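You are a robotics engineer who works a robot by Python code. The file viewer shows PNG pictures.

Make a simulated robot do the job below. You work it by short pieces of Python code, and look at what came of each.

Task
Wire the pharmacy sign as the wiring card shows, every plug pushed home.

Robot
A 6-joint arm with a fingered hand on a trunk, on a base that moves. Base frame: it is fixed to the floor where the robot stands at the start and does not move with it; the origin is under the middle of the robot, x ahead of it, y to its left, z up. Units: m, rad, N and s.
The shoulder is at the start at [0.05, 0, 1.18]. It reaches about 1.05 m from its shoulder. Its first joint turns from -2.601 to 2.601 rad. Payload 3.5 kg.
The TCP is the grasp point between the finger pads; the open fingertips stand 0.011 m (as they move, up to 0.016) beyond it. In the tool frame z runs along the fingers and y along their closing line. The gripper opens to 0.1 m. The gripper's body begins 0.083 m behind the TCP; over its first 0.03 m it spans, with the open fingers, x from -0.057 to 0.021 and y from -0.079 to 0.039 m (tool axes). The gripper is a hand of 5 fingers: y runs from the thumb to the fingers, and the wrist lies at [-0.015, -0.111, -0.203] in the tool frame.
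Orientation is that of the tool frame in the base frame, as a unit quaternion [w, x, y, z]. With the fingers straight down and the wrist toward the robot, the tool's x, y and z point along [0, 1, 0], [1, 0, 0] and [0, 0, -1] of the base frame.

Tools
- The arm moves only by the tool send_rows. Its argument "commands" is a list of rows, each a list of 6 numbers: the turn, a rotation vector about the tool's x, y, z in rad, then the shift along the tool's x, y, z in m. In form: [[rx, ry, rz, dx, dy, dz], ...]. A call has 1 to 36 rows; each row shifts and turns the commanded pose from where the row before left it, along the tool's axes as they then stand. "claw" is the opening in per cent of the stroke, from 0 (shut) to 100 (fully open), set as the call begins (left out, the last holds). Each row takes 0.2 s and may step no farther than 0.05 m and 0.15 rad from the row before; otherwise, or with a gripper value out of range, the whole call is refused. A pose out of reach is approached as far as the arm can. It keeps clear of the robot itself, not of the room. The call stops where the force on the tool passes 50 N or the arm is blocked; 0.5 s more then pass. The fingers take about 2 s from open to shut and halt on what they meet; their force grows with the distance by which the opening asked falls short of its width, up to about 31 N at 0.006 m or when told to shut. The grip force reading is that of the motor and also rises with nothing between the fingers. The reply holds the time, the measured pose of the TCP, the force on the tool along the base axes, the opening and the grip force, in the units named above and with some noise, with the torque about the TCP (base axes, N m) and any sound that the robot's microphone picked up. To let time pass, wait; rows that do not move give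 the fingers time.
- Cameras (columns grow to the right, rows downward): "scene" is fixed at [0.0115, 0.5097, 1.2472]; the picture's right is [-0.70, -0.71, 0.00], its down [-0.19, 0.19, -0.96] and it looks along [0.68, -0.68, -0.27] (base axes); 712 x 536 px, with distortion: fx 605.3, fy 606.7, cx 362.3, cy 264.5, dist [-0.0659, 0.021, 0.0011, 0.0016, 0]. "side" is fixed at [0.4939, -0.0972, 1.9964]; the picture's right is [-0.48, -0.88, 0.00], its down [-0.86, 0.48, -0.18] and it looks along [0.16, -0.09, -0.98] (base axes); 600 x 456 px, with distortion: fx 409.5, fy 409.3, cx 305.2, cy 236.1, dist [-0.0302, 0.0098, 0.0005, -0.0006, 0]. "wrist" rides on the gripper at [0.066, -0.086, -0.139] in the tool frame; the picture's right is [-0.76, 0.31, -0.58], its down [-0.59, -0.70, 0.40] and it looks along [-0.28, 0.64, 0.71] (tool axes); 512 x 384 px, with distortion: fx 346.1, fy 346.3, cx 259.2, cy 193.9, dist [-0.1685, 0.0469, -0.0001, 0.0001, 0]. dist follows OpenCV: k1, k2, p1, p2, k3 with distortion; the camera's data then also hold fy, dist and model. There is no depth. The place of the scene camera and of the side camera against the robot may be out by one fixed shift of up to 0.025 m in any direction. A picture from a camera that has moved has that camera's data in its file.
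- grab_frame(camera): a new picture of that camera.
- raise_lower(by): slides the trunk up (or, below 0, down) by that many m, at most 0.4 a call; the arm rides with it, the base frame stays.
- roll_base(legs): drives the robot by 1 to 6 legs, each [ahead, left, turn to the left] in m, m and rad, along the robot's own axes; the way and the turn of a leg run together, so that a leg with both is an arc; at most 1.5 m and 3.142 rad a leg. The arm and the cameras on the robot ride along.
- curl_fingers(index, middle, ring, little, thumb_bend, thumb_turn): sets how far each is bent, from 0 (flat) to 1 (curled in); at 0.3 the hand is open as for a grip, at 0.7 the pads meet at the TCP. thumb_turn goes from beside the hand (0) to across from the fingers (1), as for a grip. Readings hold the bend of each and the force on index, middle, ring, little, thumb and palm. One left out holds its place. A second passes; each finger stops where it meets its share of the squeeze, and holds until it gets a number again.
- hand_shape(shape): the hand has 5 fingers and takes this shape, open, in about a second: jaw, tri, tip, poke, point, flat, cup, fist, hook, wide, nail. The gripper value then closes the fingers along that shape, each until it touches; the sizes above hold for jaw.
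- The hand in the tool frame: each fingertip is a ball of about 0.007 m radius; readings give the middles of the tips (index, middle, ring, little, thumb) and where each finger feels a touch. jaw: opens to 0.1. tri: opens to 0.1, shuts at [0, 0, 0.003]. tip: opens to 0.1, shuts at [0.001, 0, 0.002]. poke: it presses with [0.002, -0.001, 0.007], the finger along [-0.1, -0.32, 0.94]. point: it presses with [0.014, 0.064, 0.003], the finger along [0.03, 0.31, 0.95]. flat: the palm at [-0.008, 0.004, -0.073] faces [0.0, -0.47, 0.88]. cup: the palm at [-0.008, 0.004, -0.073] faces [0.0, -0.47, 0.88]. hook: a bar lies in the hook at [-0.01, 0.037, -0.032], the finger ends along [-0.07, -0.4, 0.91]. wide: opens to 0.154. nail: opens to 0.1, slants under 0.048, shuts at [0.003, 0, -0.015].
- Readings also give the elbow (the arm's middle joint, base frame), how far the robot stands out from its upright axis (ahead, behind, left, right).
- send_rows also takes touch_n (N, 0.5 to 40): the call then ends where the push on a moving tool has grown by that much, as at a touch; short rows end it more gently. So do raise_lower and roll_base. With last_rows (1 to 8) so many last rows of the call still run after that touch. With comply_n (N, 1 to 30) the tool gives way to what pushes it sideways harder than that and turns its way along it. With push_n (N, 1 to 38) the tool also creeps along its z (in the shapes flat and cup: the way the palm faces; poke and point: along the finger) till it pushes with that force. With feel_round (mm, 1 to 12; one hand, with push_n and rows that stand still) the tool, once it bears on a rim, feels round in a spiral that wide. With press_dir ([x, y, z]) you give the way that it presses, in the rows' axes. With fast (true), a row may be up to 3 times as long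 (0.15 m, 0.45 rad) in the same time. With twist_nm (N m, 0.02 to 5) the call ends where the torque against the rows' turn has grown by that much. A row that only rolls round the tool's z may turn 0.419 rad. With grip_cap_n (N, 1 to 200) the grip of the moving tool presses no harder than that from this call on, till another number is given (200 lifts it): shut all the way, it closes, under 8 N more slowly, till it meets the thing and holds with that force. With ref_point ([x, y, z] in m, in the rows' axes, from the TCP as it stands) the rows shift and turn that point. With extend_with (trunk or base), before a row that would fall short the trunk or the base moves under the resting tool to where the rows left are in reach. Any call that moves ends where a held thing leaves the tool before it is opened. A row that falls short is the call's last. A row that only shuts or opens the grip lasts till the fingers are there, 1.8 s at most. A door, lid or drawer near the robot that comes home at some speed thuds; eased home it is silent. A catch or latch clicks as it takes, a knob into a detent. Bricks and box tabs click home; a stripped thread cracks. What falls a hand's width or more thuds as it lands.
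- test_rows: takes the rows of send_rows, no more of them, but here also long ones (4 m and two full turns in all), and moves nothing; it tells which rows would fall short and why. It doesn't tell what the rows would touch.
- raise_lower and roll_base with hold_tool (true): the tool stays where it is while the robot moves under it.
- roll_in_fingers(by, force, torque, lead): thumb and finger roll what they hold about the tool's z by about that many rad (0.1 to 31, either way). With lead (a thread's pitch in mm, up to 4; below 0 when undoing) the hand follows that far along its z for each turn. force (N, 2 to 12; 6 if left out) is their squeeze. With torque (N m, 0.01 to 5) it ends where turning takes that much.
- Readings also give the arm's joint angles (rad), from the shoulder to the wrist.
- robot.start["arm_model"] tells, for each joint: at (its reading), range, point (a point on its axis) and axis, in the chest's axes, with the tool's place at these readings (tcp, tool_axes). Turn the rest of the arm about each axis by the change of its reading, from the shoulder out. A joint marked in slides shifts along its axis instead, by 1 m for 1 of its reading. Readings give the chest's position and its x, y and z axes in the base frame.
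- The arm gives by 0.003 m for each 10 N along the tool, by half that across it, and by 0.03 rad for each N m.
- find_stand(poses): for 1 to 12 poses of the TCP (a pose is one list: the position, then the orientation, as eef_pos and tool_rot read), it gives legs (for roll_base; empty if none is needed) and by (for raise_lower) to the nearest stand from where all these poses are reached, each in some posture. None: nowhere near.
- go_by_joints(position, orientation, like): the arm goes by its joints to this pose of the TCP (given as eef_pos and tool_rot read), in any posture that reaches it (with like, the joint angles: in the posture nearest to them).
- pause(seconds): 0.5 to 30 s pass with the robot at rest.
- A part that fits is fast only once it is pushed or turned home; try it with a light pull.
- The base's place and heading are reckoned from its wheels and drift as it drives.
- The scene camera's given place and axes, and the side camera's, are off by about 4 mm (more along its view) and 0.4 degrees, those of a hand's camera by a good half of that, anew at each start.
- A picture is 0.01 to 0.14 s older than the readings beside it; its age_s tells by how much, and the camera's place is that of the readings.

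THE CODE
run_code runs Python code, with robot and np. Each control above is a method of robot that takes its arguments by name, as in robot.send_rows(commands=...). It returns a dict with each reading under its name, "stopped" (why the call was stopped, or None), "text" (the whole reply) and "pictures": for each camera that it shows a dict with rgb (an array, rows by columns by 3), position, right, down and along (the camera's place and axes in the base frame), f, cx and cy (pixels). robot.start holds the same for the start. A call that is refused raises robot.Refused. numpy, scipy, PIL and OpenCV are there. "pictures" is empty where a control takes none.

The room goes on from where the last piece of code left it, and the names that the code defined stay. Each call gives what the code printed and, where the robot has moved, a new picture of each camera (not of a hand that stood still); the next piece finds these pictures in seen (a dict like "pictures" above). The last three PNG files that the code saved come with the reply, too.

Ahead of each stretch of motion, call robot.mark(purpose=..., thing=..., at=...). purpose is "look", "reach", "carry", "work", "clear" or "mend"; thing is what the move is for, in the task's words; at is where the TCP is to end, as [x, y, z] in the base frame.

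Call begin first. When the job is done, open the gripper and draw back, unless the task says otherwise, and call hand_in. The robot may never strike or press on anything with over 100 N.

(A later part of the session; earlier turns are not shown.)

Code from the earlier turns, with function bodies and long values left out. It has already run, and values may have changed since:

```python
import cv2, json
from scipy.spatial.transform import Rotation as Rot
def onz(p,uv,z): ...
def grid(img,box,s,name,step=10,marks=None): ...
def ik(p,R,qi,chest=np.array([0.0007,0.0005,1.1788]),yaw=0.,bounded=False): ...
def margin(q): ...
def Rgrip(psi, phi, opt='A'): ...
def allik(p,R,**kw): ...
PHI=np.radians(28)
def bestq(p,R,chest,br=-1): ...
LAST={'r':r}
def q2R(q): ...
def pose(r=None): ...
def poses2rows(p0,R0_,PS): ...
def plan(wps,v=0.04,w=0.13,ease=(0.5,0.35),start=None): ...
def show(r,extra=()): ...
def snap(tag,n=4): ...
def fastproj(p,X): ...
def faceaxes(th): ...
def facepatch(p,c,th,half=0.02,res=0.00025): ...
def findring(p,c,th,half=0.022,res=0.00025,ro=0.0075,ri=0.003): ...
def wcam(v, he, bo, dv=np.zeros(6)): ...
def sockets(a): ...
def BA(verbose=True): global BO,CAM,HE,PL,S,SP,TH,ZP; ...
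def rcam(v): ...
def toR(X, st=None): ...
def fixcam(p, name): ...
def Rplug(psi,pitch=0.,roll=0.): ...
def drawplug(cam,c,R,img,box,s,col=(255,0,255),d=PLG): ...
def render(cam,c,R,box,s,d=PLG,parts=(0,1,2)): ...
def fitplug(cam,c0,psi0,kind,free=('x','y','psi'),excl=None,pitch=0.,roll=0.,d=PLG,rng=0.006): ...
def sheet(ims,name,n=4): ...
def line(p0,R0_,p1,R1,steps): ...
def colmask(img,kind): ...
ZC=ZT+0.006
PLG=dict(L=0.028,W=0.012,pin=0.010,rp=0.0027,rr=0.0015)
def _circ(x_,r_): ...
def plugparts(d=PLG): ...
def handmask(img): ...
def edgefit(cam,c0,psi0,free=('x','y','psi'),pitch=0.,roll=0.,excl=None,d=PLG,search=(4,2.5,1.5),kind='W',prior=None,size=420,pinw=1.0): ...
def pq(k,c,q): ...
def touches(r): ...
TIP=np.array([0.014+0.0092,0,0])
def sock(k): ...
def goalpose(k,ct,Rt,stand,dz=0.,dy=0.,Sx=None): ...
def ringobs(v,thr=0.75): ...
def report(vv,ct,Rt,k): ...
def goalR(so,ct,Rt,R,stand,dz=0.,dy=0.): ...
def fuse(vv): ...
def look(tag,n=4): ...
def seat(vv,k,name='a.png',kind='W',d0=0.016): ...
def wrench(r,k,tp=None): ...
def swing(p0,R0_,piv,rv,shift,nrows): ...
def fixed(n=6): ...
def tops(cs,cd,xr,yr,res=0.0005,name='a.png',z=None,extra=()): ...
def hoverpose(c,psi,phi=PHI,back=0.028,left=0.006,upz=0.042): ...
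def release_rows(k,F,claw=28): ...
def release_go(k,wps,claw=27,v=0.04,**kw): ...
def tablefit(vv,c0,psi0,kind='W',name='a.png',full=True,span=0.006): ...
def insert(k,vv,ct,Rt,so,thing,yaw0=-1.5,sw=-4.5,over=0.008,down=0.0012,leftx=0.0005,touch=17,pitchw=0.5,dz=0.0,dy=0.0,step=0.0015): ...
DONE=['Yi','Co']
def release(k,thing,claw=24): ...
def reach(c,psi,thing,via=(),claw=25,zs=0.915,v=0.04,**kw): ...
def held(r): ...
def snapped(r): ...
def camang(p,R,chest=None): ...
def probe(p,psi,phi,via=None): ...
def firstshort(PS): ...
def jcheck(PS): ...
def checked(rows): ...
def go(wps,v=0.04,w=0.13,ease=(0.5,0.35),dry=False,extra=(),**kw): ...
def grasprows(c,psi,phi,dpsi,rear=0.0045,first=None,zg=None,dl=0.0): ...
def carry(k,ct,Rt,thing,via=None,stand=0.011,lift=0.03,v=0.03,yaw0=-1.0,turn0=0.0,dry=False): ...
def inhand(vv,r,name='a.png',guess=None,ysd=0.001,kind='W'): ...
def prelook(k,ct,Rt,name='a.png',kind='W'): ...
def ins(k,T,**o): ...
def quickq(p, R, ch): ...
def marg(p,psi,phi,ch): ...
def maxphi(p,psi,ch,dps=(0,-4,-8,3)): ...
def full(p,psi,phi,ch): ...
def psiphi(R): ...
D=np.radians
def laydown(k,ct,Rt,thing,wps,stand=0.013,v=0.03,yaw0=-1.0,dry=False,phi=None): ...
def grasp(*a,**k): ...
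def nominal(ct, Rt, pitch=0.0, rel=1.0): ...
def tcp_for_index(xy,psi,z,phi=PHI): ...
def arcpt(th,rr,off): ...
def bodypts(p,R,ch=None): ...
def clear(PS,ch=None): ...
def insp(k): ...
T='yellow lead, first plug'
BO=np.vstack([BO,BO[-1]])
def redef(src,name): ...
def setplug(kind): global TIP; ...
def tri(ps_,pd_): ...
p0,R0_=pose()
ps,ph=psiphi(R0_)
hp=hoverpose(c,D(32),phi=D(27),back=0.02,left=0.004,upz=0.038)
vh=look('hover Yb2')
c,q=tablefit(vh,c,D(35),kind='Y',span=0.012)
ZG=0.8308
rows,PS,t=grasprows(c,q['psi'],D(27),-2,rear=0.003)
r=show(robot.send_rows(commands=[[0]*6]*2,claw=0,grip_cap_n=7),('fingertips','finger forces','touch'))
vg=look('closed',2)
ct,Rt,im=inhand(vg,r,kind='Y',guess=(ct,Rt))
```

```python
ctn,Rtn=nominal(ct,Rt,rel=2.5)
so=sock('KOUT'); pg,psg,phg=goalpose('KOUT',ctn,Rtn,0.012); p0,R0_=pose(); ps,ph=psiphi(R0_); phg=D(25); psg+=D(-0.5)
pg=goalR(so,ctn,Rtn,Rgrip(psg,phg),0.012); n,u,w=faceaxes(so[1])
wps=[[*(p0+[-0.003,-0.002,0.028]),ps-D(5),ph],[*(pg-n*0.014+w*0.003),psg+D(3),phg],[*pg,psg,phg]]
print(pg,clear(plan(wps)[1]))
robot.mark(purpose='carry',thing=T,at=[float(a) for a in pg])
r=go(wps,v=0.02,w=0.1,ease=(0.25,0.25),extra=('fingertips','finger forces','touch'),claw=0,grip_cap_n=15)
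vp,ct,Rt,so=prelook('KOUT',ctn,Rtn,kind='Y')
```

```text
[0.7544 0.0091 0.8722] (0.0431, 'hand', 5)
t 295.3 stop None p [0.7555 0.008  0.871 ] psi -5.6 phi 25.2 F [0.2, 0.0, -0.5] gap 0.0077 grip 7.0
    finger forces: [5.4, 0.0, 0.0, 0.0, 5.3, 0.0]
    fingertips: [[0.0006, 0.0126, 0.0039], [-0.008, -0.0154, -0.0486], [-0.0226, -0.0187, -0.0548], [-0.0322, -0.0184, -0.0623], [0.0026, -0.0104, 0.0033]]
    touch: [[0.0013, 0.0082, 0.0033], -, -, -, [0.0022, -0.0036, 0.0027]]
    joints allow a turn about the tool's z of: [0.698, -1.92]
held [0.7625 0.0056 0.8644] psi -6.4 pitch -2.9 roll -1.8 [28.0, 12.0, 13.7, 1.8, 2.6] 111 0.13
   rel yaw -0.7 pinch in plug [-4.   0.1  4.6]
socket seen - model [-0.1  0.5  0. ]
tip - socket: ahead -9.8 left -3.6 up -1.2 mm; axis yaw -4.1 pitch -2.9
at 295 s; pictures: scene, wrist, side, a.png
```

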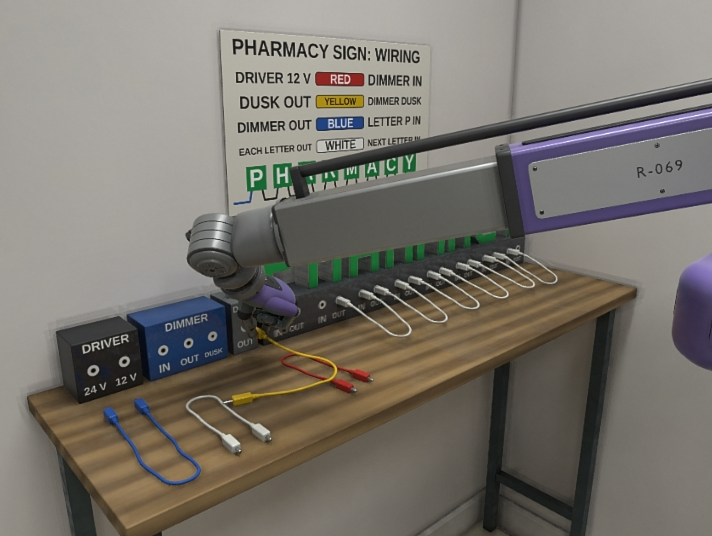

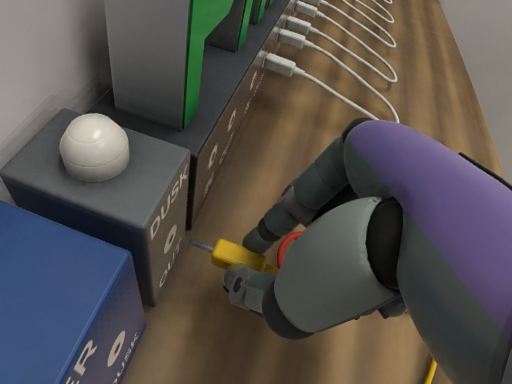

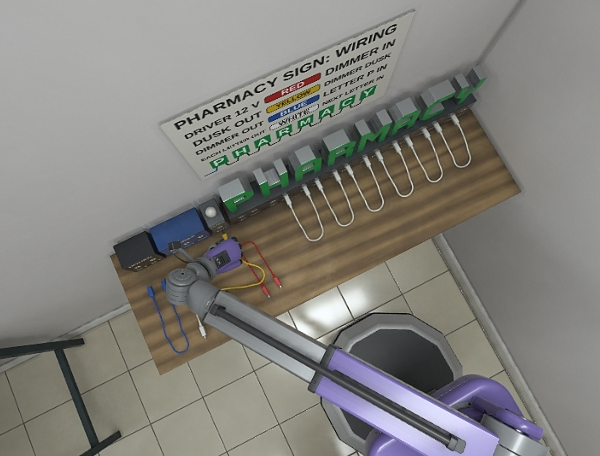

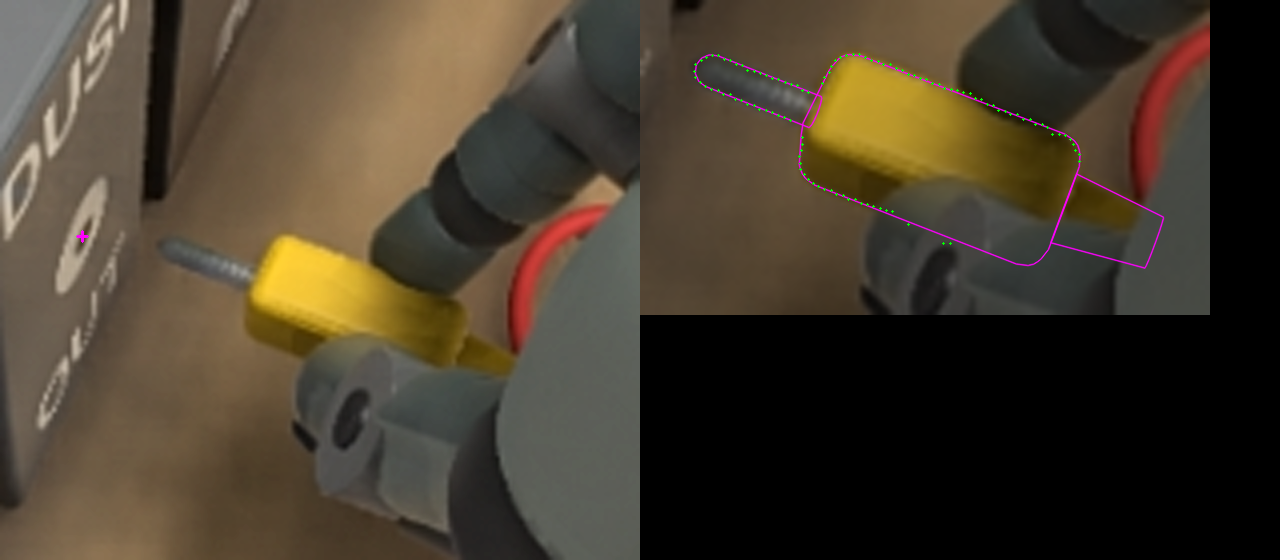

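```python
def nearpose(vv,ct,Rt,so,stand,yaw0=-1.0,pitchw=0.5,dz=0.,dy=0.):
    s,th=so; n,u,w=faceaxes(th); p0,R0_=vv['pose']; ax=R0_@Rt[:,0]; yaw=np.arcsin(-ax@u); pit=np.arcsin(ax[2])
    R1=Rot.from_rotvec(w*(np.radians(yaw0)-yaw)).as_matrix()@Rot.from_rotvec(u*(-pit*pitchw)).as_matrix()@R0_
    return goalR(so,ct,Rt,R1,stand,dz=dz,dy=dy),R1
def approach(k,vv,ct,Rt,so,thing,stand=0.0025,step=0.003,lead=1.5,kw={},**o):
    n,u,w=faceaxes(so[1]); p0,R0_=vv['pose']; p1,R1=nearpose(vv,ct,Rt,so,stand,**o); m=max(2,int(np.ceil(np.linalg.norm(p1-p0)/step))); al=((p1-p0)@n)*n
    PS=[(p0+al*f+(p1-p0-al)*min(1,f*lead),R0_@Rot.from_rotvec(min(1,f*lead)*Rot.from_matrix(R0_.T@R1).as_rotvec()).as_matrix()) for f in np.arange(1,m+1)/m]
    robot.mark(purpose='work',thing=thing,at=[float(a) for a in p1+n*(stand+PLG['pin'])])
    return show(robot.send_rows(commands=poses2rows(p0,R0_,PS),**kw),('fingertips','finger forces'))
r=approach('KOUT',vp,ct,Rt,so,T)
vp,ct,Rt,so=prelook('KOUT',ct,Rt,kind='Y')
```

```text
t 296.3 stop None p [0.7619 0.0096 0.8699] psi -2.3 phi 26.3 F [-0.4, -0.1, -0.9] gap 0.0077 grip 6.8
    finger forces: [5.5, 0.0, 0.0, 0.0, 5.4, 0.0]
    fingertips: [[0.0006, 0.0126, 0.0039], [-0.008, -0.0154, -0.0486], [-0.0226, -0.0187, -0.0548], [-0.0322, -0.0184, -0.0623], [0.0026, -0.0104, 0.0033]]
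    touch: [[0.0015, 0.0081, 0.0033], -, -, -, [0.0027, -0.0039, 0.0032]]
    joints allow a turn about the tool's z of: [0.698, -1.92]
held [0.7693 0.0073 0.8636] psi -4.2 pitch -3.8 roll -0.8 [28.0, 12.0, 13.7, 1.8, 2.6] 107 0.12
   rel yaw -1.9 pinch in plug [-4.   0.2  4.4]
socket seen - model [ 0.1 -0.3  0. ]
tip - socket: ahead -3.2 left 0.3 up -2.5 mm; axis yaw -1.9 pitch -3.8
at 296 s; pictures: scene, wrist, side, a.png
```

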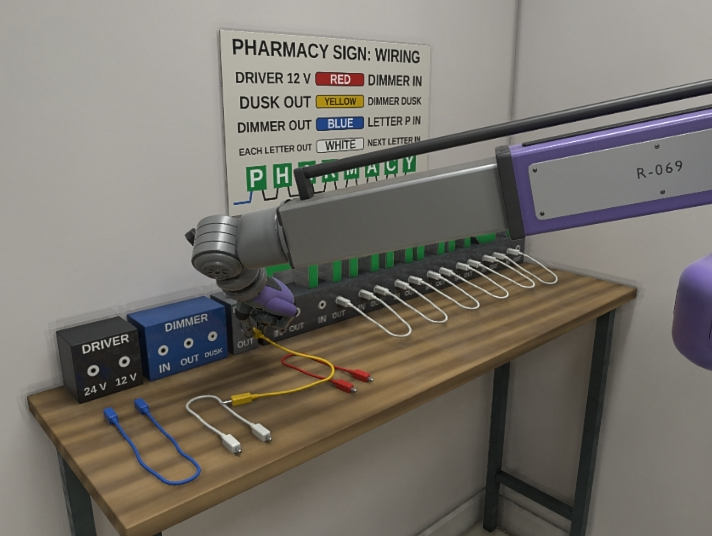

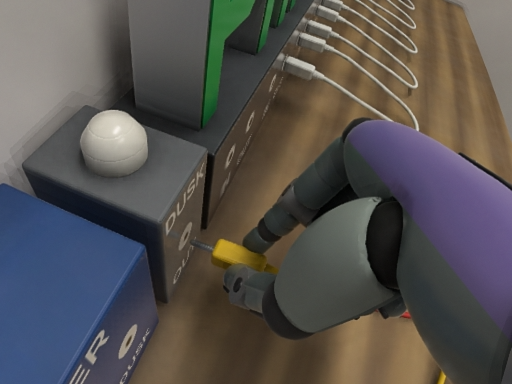

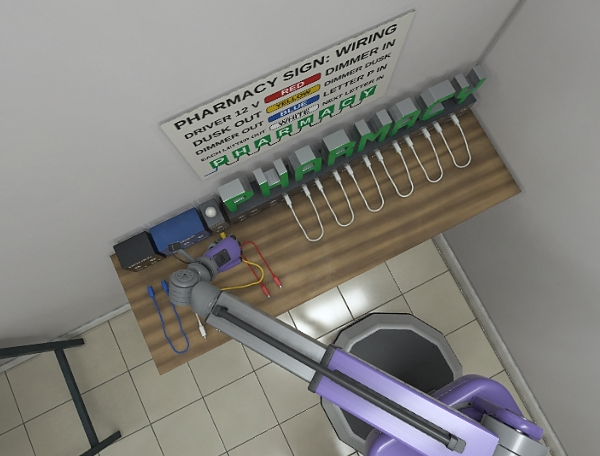

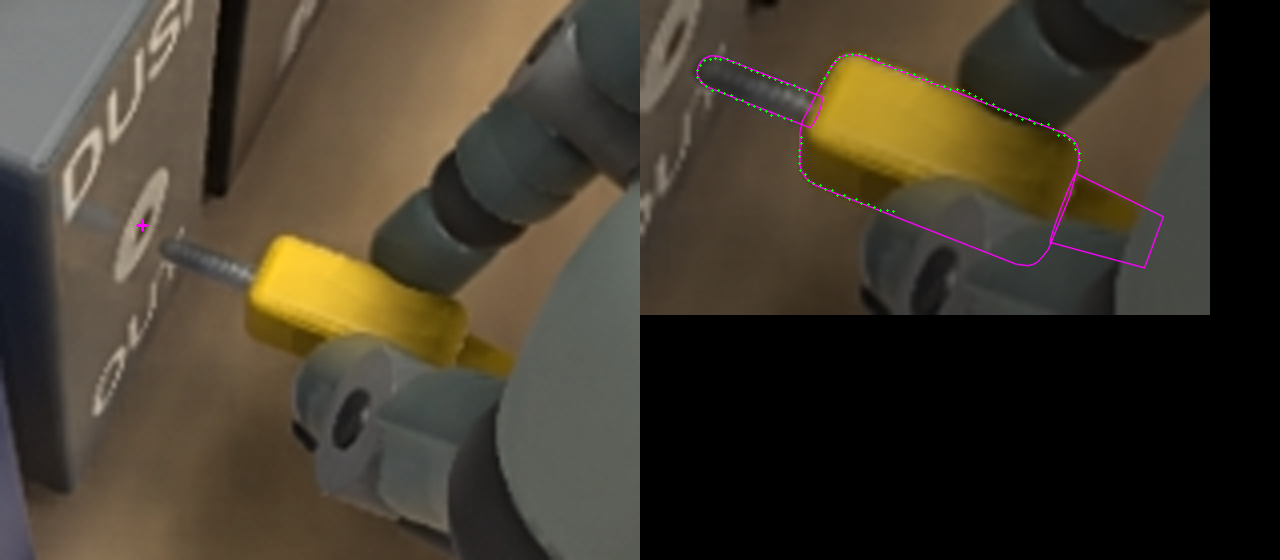

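```python
cs,cd=fixed(16); vp=look('pre KOUT',10); p,R=vp['pose']; cam=rcam(vp); ex=handmask(vp['rgb']); s,th=sock('KOUT'); n,u,w=faceaxes(th)
sw_=onz(cam,vp['rings']['KOUT'],s[2])[0]; print('seen-model',(sw_-s)*1000)
c0=p+R@ct; res=[]
box=np.array([235,312,280,350]); ims=[]
for pit in (-4,-2,0,2):
    c1,q1,im=edgefit(cam,c0,th-D(1),pitch=D(pit),free=('x','y','z','psi','roll'),excl=ex,search=(3,2,1.5,1.2),kind='Y',prior=lambda c,Rp,q:np.array([(c[2]-c0[2])/0.0007,q['roll']/0.1]))
    d=c1+q1['R']@TIP-sw_; print(pit,'yaw %.1f roll %.1f'%(np.degrees(q1['psi']-th),np.degrees(q1['roll'])),'tip',(np.array([d@n,-d@u,d[2]])*1000).round(1),q1['n'],round(q1['err'],3),c1)
    im=np.ascontiguousarray(cv2.resize(cs['rgb'][box[1]:box[3],box[0]:box[2]],None,fx=14,fy=14,interpolation=cv2.INTER_CUBIC)); im=np.clip(im*1.4,0,255).astype(np.uint8)
    if pit!=-2: drawplug(cs,c1,q1['R'],im,box,14); cv2.drawMarker(im,tuple(((fastproj(cs,s[None])[0]-box[:2]+.5)*14).astype(int).tolist()),(0,255,0),cv2.MARKER_CROSS,11,1)
    ims.append(im)
sheet(ims,'a.png',2)
```

```text
seen-model [ 0.0733 -0.3038  0.    ]
-4 yaw -2.0 roll -1.3 tip [-3.2  0.2 -2.6] 106 0.09 [0.7694 0.0073 0.8635]
-2 yaw -0.9 roll -1.5 tip [-3.2  0.7 -1.6] 107 0.095 [0.7693 0.0073 0.8635]
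0 yaw 0.2 roll -1.3 tip [-3.2  1.2 -0.7] 109 0.095 [0.7693 0.0073 0.8635]
2 yaw 1.3 roll -1.5 tip [-3.2  1.7  0.2] 110 0.11 [0.7693 0.0073 0.8635]
at 296 s; pictures: a.png
```

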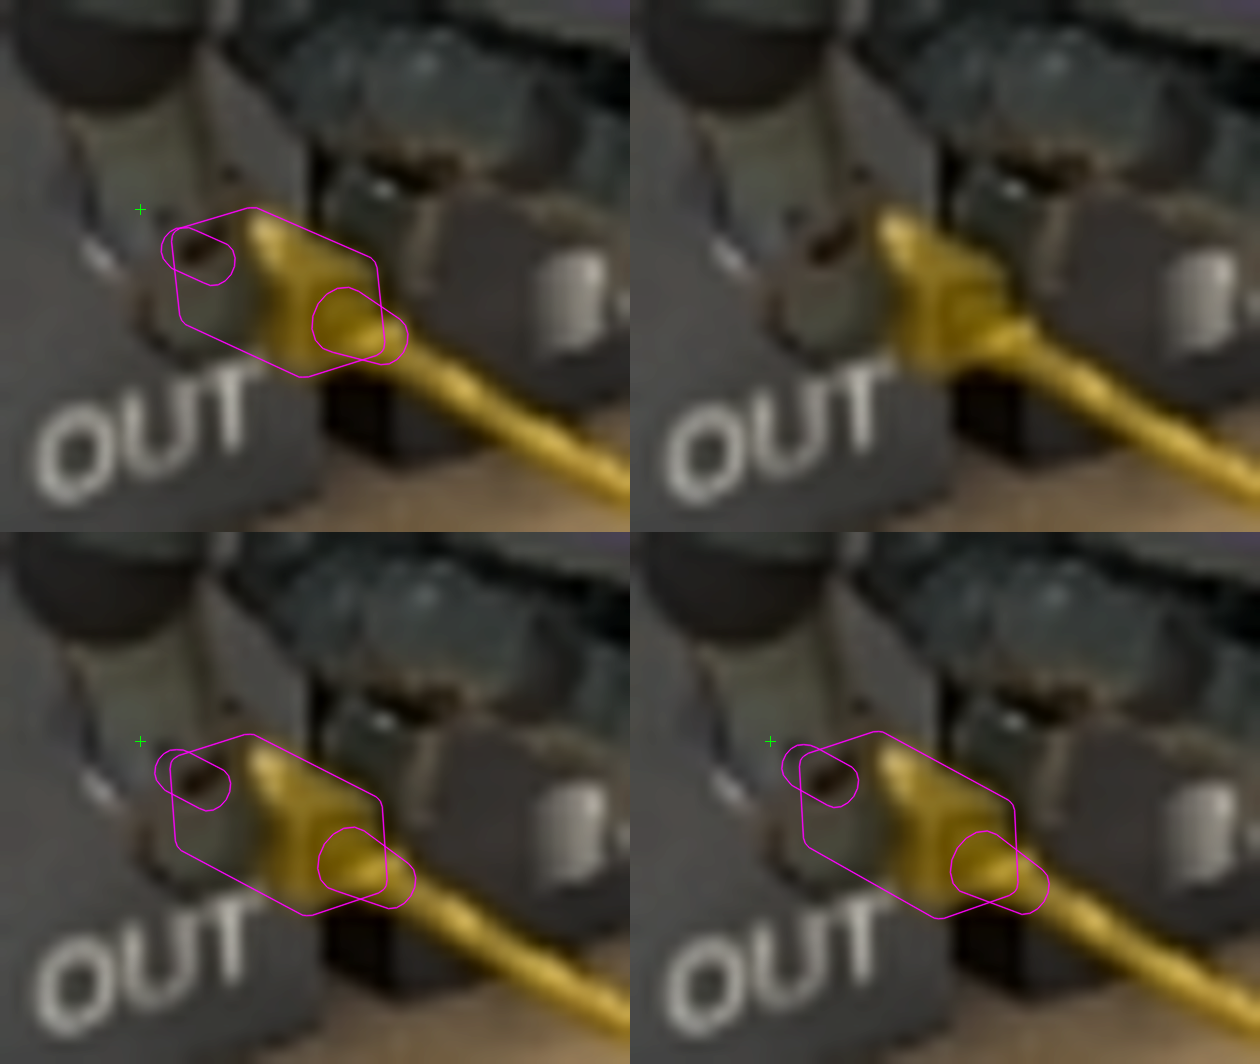

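```python
p0,R0_=vp['pose']; R1=Rot.from_rotvec(u*D(0.7)).as_matrix()@R0_
c1,q1,im=edgefit(cam,c0+[0,0.0002,0.0004],th-D(1),pitch=D(-1.8),free=('x','y','psi','roll'),excl=ex,search=(3,2,1.5,1.2),kind='Y',prior=lambda c,Rp,q:np.array([q['roll']/0.1]))
ct,Rt=R0_.T@(c1-p0),R0_.T@q1['R']; so=report(vp,ct,Rt,'KOUT')
p1=goalR(so,ct,Rt,R1,0.002)
PS=[(p1,R1),(p1+n*0.001,R1)]+[(p1+n*d,R1) for d in np.arange(0.002,0.0101,0.0013)]
robot.mark(purpose='work',thing=T,at=[float(a) for a in p1+n*0.0157])
r=show(robot.send_rows(commands=poses2rows(p0,R0_,PS),touch_n=3.5),('fingertips','finger forces','touch')); wrench(r,'KOUT')
vp=look('half KOUT'); seat(vp,'KOUT',kind='Y',d0=0.021)
```

```text
socket seen - model [ 0.1 -0.3  0. ]
tip - socket: ahead -3.2 left 1.0 up -1.1 mm; axis yaw -0.8 pitch -1.8
t 298.9 stop stopped in row 9: the force on the tool changed by as much as was asked; the commanded pose now lies on the row's line, as far along as the tool got p [0.7706 0.0092 0.8719] psi -2.3 phi 27.1 F [-0.7, -0.1, -0.4] gap 0.0142 grip 12.7
    finger forces: [11.6, 0.0, 0.1, 0.1, 11.7, 0.0]
    fingertips: [[0.0011, 0.0118, 0.0039], [-0.008, -0.0154, -0.0486], [-0.0226, -0.0187, -0.0548], [-0.0322, -0.0184, -0.0623], [0.0009, -0.0089, 0.0036]]
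    touch: [[0.0006, 0.0081, 0.003], -, -, -, [0.0023, -0.0041, 0.0035]]
    joints allow a turn about the tool's z of: [0.698, -1.92]
    stopped in row 9: the force on the tool changed by as much as was asked; the commanded pose now lies on the row's line, as far along as the tool got
on tool: F(n,left,up) [-0.7 -0.1 -0.4] M at mouth [ 0.029 -0.006  0.006]
ring seen  tip in/left/up [ 8.6 -1.   0.1] yaw -0.2 pitch 0.8 95
at 299 s; pictures: scene, wrist, side, a.png
```

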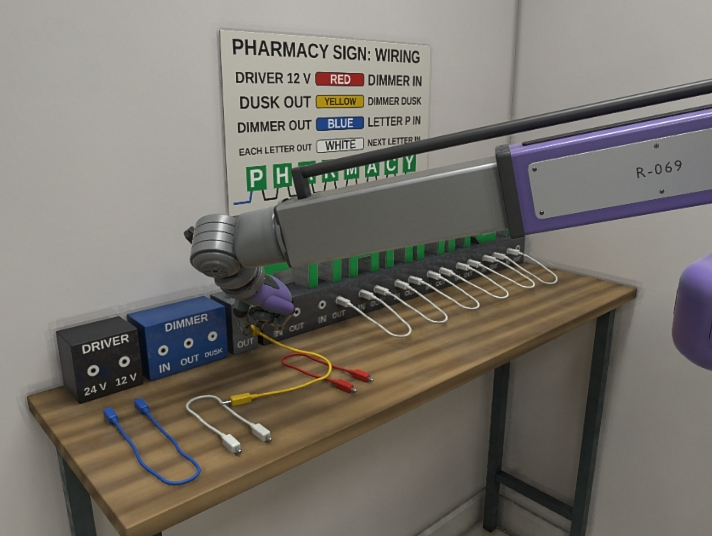

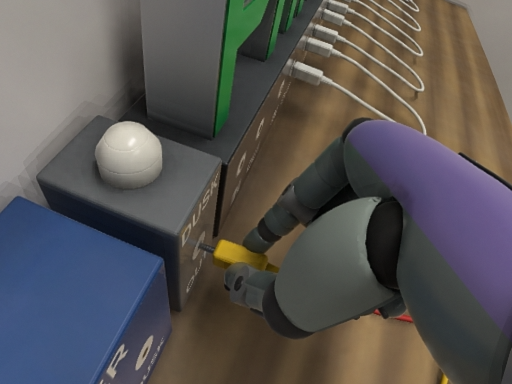

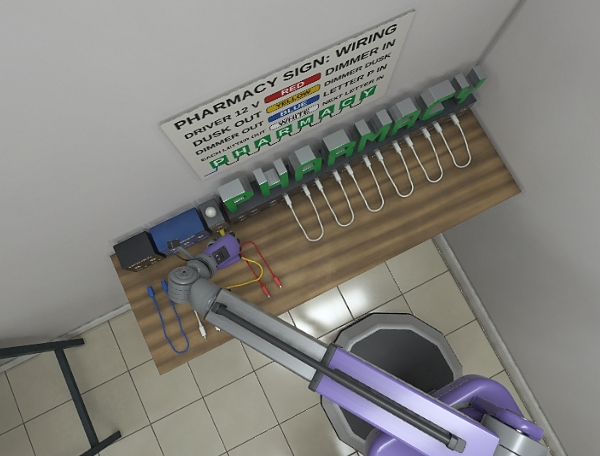

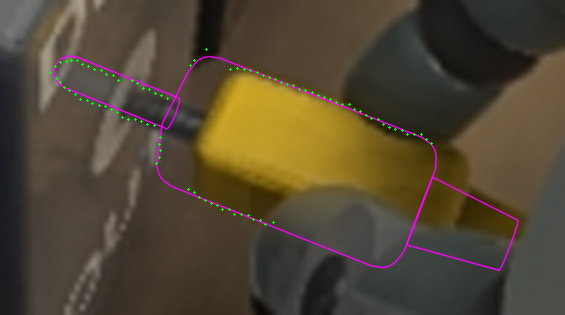

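```python
c1,q1=seat(vp,'KOUT',kind='Y',d0=0.0245)
def pushhome(k,vv,left,thing,sw=-4.5,over=0.008,down=0.0012,leftx=0.0006,touch=17,step=0.0015,cap=200):
    s,th=sock(k); n,u,w=faceaxes(th); p0,R0_=vv['pose']; tot=left+over; N=int(np.ceil(tot/step)); PS=[]
    for d in np.arange(1,N+1)*tot/N:
        f=d/tot; Dm=Rot.from_rotvec(w*np.radians(sw)*f).as_matrix(); pp=p0+n*d; piv=s+n*max(0,d-left*f)
        PS.append((piv+Dm@(pp-piv)-w*down*f-u*leftx*f,Dm@R0_))
    robot.mark(purpose='work',thing=thing,at=[float(a) for a in p0+n*left])
    r=show(robot.send_rows(commands=poses2rows(p0,R0_,PS),touch_n=touch,claw=0,grip_cap_n=cap),('fingertips','finger forces','touch')); wrench(r,k)
    if snapped(r): DONE.append(k)
    vs_=look('in '+k); grid(vs_['rgb'],(180,200,300,300),5,'b.png'); return r
r=pushhome('KOUT',vp,0.0088,T,sw=-5,over=0.007)
```

```text
ring seen  tip in/left/up [ 4.3 -1.8 -1. ] yaw -4.8 pitch -6.7 104
t 301.6 stop None p [0.7834 0.0116 0.8705] psi -7.5 phi 26.9 F [-15.4, -1.0, -0.8] gap 0.006 grip 30.9
    finger forces: [29.4, 0.0, 0.1, 0.0, 27.6, 0.1]
    fingertips: [[0.0006, 0.014, 0.0023], [-0.008, -0.0149, -0.0491], [-0.0226, -0.0187, -0.0548], [-0.0322, -0.0184, -0.0623], [-0.0008, -0.0071, 0.0025]]
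    touch: [[0.0008, 0.0094, 0.0032], -, -, -, [-0.0006, -0.0021, 0.0017]]
    joints allow a turn about the tool's z of: [0.524, -1.92]
    heard: snap
on tool: F(n,left,up) [-15.3  -1.6  -0.8] M at mouth [ 0.004 -0.07   0.065]
at 302 s; pictures: scene, wrist, side, a.png, b.png
```

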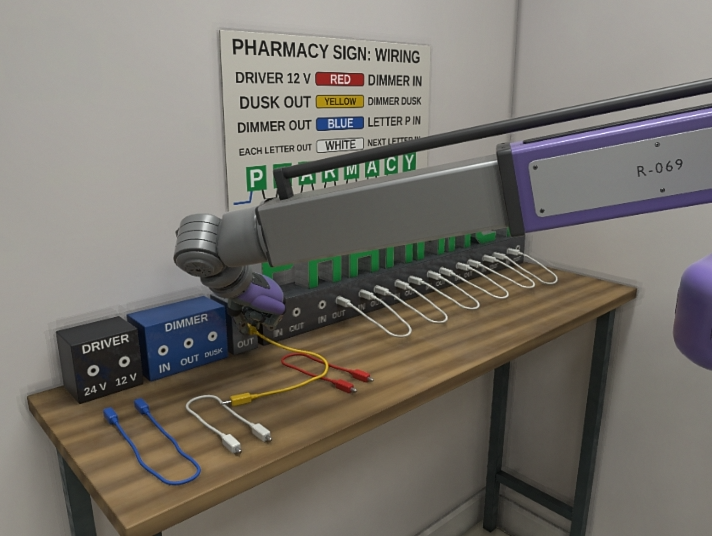

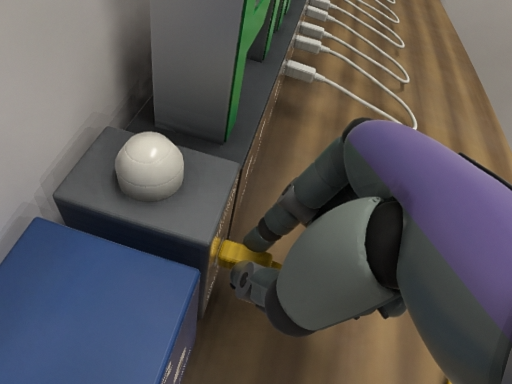

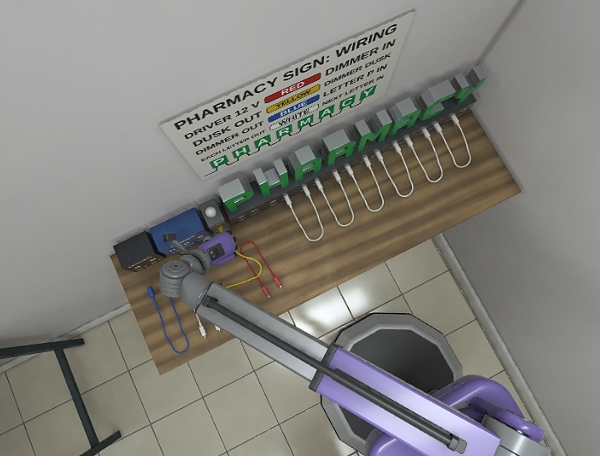

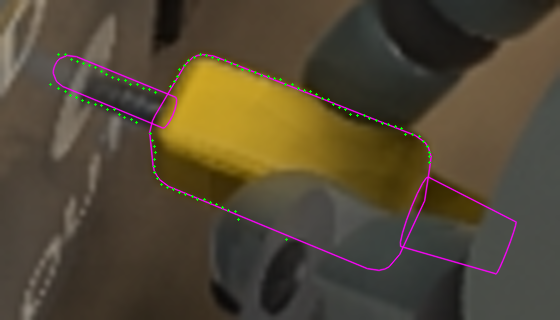

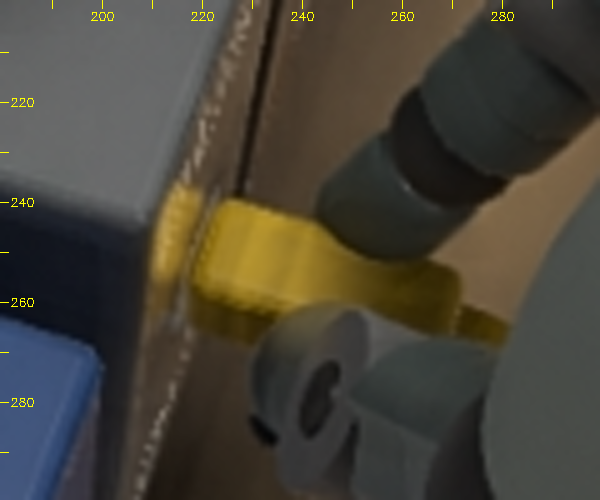

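```python
r=release('KOUT',T,claw=23)
cs,cd=fixed(); tops(cs,cd,(0.54,0.80),(0.24,-0.09))
print(DONE)
```

```text
t 303.0 stop None p [0.7733 0.0069 0.8855] psi -7.3 phi 27.0 F [0.3, 0.8, -0.5] gap 0.0265 grip 0.0
    finger forces: [0.1, 0.0, 0.1, 0.0, 0.1, 0.0]
    joints allow a turn about the tool's z of: [0.524, -1.92]
['Yi', 'Co', 'Ci', 'A2o', 'A2i', 'Mo', 'Mi', 'Ro', 'Ri', 'A1o', 'A1i', 'Ho', 'KOUT']
at 303 s; pictures: scene, wrist, side, a.png
```

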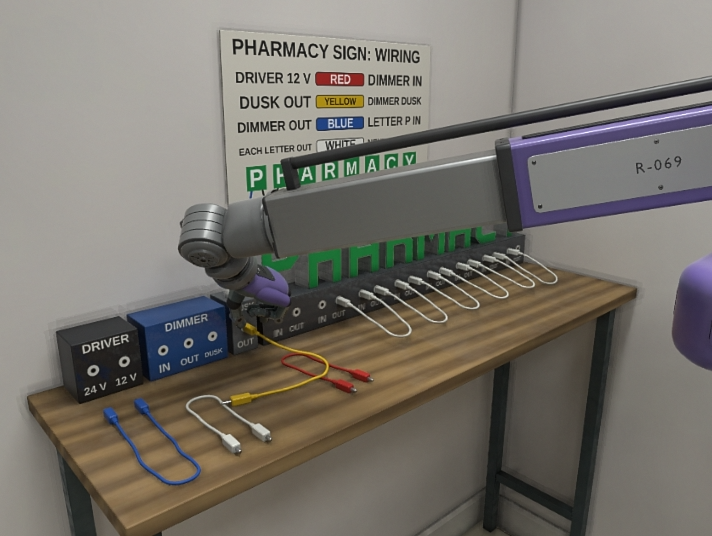

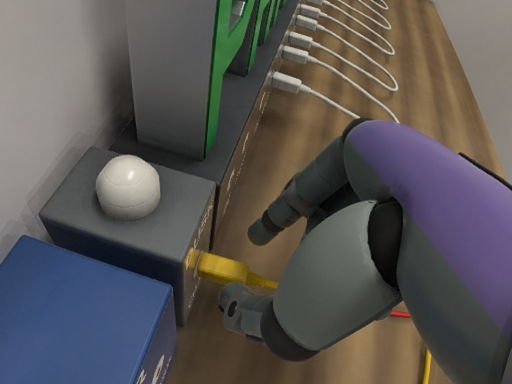

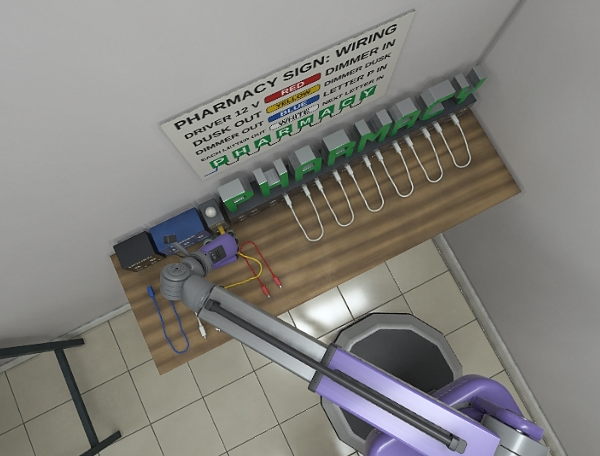

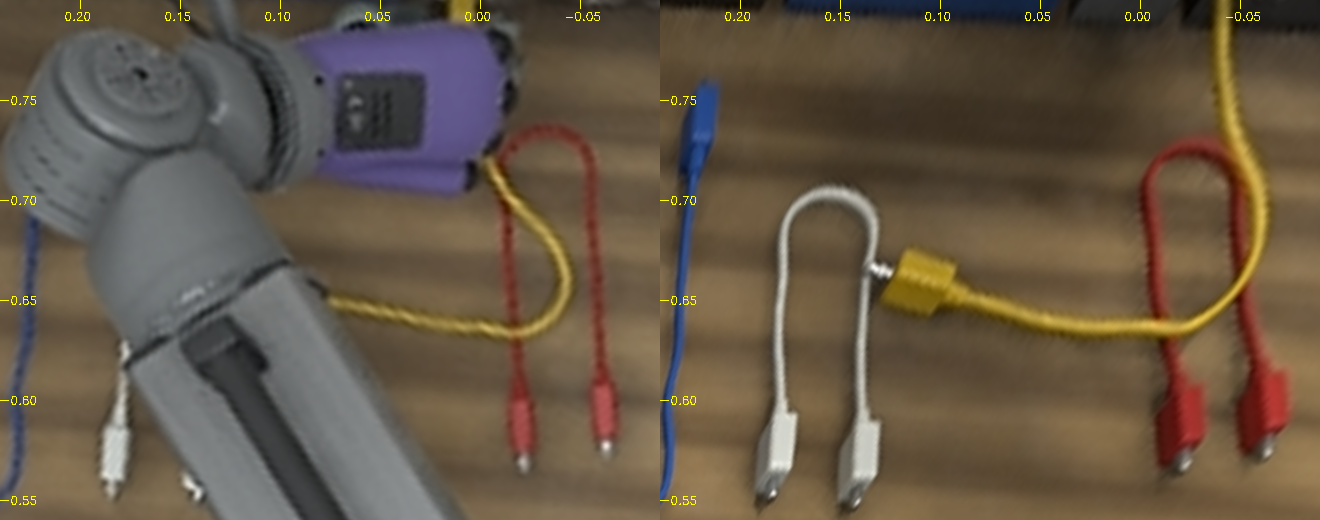

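```python
T='yellow lead, second plug'
c=np.array([0.659,0.110,ZC]); hp=hoverpose(c,D(72),phi=D(27),back=0.022,left=0.002,upz=0.04)
p0,R0_=pose(); ps,ph=psiphi(R0_)
wps=[[0.75,0.014,0.915,ps+D(5),ph],[0.685,0.06,0.912,D(52),D(27)],hp]
go(wps,dry=True); print(clear(plan(wps)[1]))
assert jcheck(plan(wps)[1])[0][0]>0
robot.mark(purpose='reach',thing=T,at=[float(c[0]),float(c[1]),ZG])
r=go(wps,claw=25)
vh=look('hover Ya'); BA(False); print(BO[-1],list(vh['rings'])); c,q=tablefit(vh,c,D(77),kind='Y',span=0.01)
```

```text
12 rows ((0.286, 2, array([0.648, 0.084, 0.872])), array([-0.58,  1.25,  0.  ,  0.06, -0.47, -0.56,  1.37]), 0.14)
every row is in reach
(0.0518, 'hand', 0)
t 305.9 stop None p [0.6468 0.0854 0.8753] psi 72.2 phi 27.0 F [0.4, 0.0, -0.7] gap 0.0236 grip 0.1
    joints allow a turn about the tool's z of: [2.269, -0.349]
[-0.0004 -0.0018 -0.0006] ['Po', 'Hi', '24V', '12V', 'DIN', 'DOUT', 'DDUSK']
table [0.6581 0.1107 0.827 ] psi 71.3 pitch -0.9 roll 4.8 [28.0, 12.0, 13.7, 1.8, 2.6] 105 0.06
at 306 s; pictures: scene, wrist, side, a.png
```

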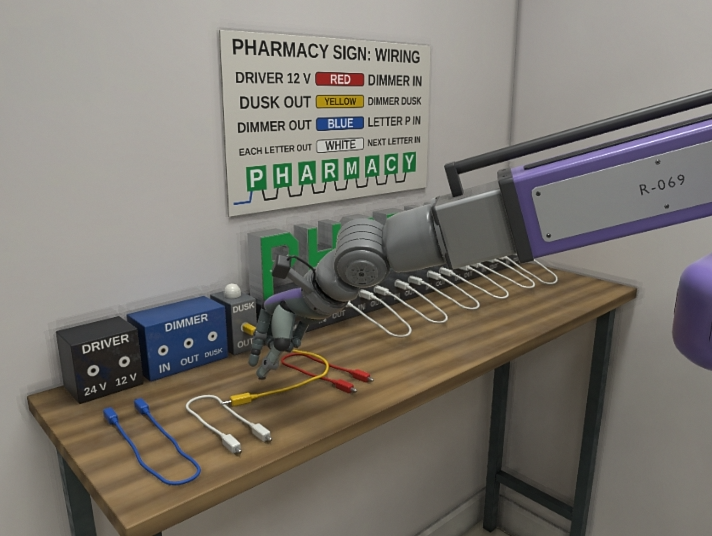

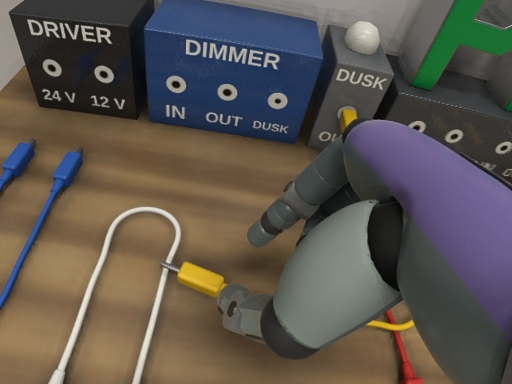

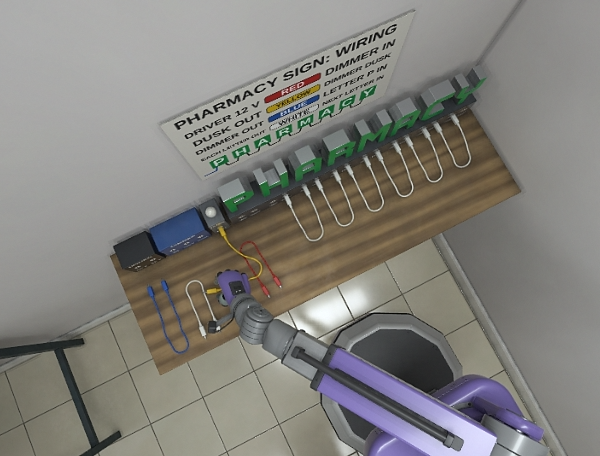

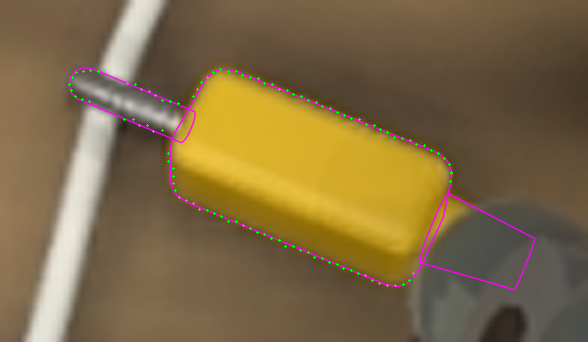

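```python
def grasp(c,psi,thing,phi=PHI,dpsi=-2.0,cap=15,**kw):
    rows,PS,t=grasprows(c,psi,phi,dpsi,**kw); checked(rows)
    robot.mark(purpose='reach',thing=thing,at=[float(x_) for x_ in t])
    r=show(robot.send_rows(commands=rows),('finger forces','touch')); print('aimed',t)
    if max(r['finger forces'])>9 or abs(r['ft_force'][2])>9 or np.linalg.norm(pose()[0]-t)>0.004: print('unexpected'); return r
    r=show(robot.send_rows(commands=[[0]*6],claw=0,grip_cap_n=cap),('fingertips','finger forces','touch'))
    if min(r['finger forces'][0],r['finger forces'][4])<3: r=show(robot.pause(seconds=0.5),('fingertips','finger forces','touch'))
    return r
ch=np.array(LAST['r']['chest position']); s,th=sock('DDUSK')
for ph_ in (24,26,28): print(ph_,full([s[0]-0.012,s[1]+0.006,0.87],-8,ph_,ch))
r=grasp(c,q['psi'],T,phi=D(28),dpsi=-1.5,rear=0.003)
vg=look('closed',4); ct,Rt,im=inhand(vg,r,kind='Y')
```

```text
24 (array([-0.63,  1.36,  0.  ,  0.31, -0.72, -1.6 ,  2.55]), 123)
26 (array([-0.63,  1.36,  0.  ,  0.31, -0.74, -1.58,  2.58]), 123)
28 (array([-0.64,  1.35,  0.  ,  0.31, -0.76, -1.57,  2.61]), 123)
t 307.2 stop None p [0.6553 0.1062 0.8328] psi 69.7 phi 28.1 F [-0.5, -0.4, 6.0] gap 0.0244 grip 0.0
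    finger forces: [0.1, 0.0, 0.0, 0.0, 5.2, 0.1]
    touch: [-, -, -, -, [-0.0044, -0.0213, 0.0105]]
    joints allow a turn about the tool's z of: [2.269, -0.349]
aimed [0.6549 0.1061 0.8308]
t 310.0 stop None p [0.6546 0.105  0.8317] psi 69.7 phi 28.1 F [-0.8, 1.0, 2.6] gap 0.0142 grip 15.3
    mean force: [-1.55, 0.17, 5.02]
    finger forces: [13.2, 0.0, 0.0, 0.0, 15.5, 0.0]
    fingertips: [[0.0026, 0.0141, 0.0025], [-0.008, -0.0149, -0.0388], [-0.0226, -0.0193, -0.0494], [-0.032, -0.0175, -0.0575], [0.0035, -0.0047, 0.0016]]
    touch: [[0.0016, 0.013, 0.0023], -, -, -, [0.0017, -0.0005, 0.0037]]
    joints allow a turn about the tool's z of: [2.269, -0.349]
held [0.6626 0.1118 0.8264] psi 75.5 pitch -0.5 roll 4.4 [28.0, 12.0, 13.7, 1.8, 2.6] 84 0.1
   rel yaw 5.8 pinch in plug [-5.1  0.1  3.6]
at 310 s; pictures: scene, wrist, side, a.png
```

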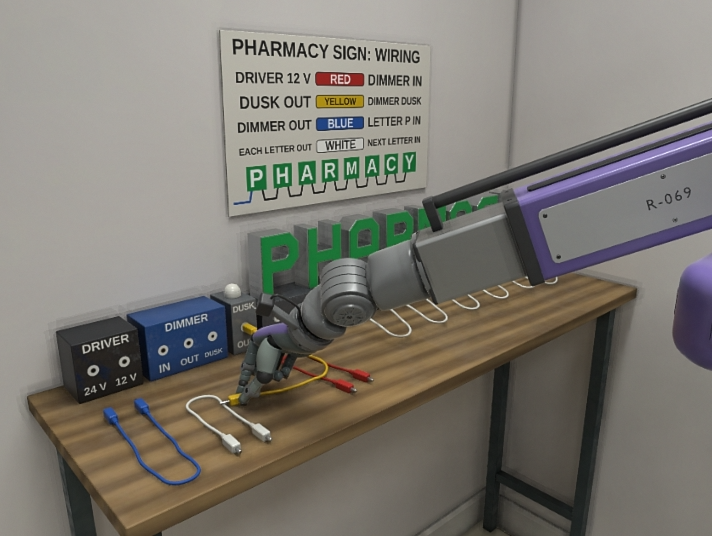

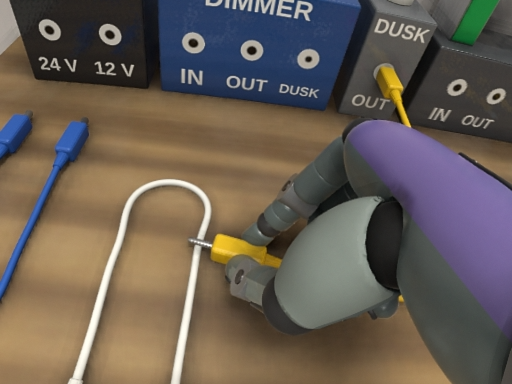

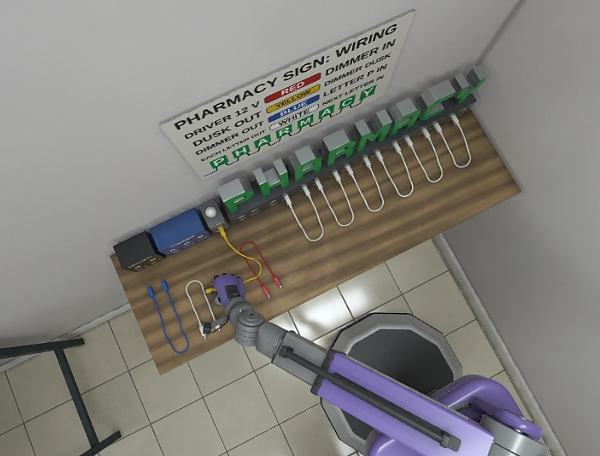

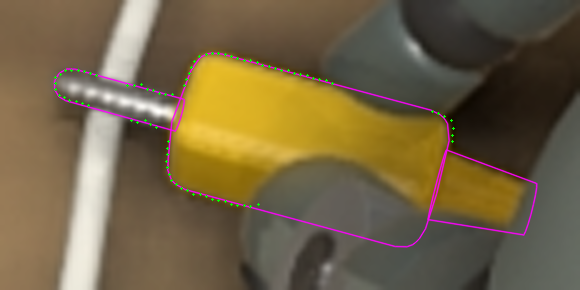

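```python
ctn,Rtn=nominal(ct,Rt,rel=4)
so=sock('DDUSK'); pg,psg,phg=goalpose('DDUSK',ctn,Rtn,0.011); p0,R0_=pose(); ps,ph=psiphi(R0_); phg=D(27.5); psg+=D(-0.5)
pg=goalR(so,ctn,Rtn,Rgrip(psg,phg),0.011); n,u,w=faceaxes(so[1])
wps=[[*(p0+[0.002,0.006,0.045]),ps-D(3),ph],[0.70,0.185,0.90,D(48),ph],[*(pg-n*0.025+w*0.008-u*0.02),psg+D(8),phg],[*pg,psg,phg]]
PS=plan(wps)[1]; print(pg,clear(PS),jcheck(PS)); assert jcheck(PS)[0][0]>0
robot.mark(purpose='carry',thing=T,at=[float(a) for a in pg])
r=go(wps,v=0.03,w=0.12,ease=(0.25,0.25),extra=('fingertips','finger forces','touch'),claw=0,grip_cap_n=13)
vp,ct,Rt,so=prelook('DDUSK',ctn,Rtn,kind='Y')
```

```text
[0.7561 0.0694 0.8716] (0.0447, 'hand', 11) ((0.279, 2, array([0.756, 0.069, 0.872])), array([-0.67,  1.35,  0.  ,  0.28, -0.76, -1.57,  2.61]), 0.15)
t 313.4 stop None p [0.7572 0.0692 0.8703] psi -6.8 phi 27.4 F [-0.2, 0.3, -0.1] gap 0.008 grip 6.1
    finger forces: [5.1, 0.0, 0.1, 0.0, 5.1, 0.0]
    fingertips: [[0.0012, 0.0153, 0.0037], [-0.0076, -0.015, -0.0489], [-0.0234, -0.0189, -0.055], [-0.0322, -0.0172, -0.0633], [0.0027, -0.0061, 0.0027]]
    touch: [[0.0008, 0.0111, 0.003], -, -, -, [0.0026, 0.0, 0.0031]]
    joints allow a turn about the tool's z of: [0.524, -2.094]
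held [0.7647 0.063  0.8636] psi -9.5 pitch -0.5 roll 0.3 [28.0, 12.0, 13.7, 1.8, 2.6] 105 0.14
   rel yaw -2.7 pinch in plug [-4.9  0.2  4.5]
socket seen - model [ 0.8 -0.3  0. ]
tip - socket: ahead -11.0 left -7.1 up -0.8 mm; axis yaw -7.2 pitch -0.5
at 313 s; pictures: scene, wrist, side, a.png
```

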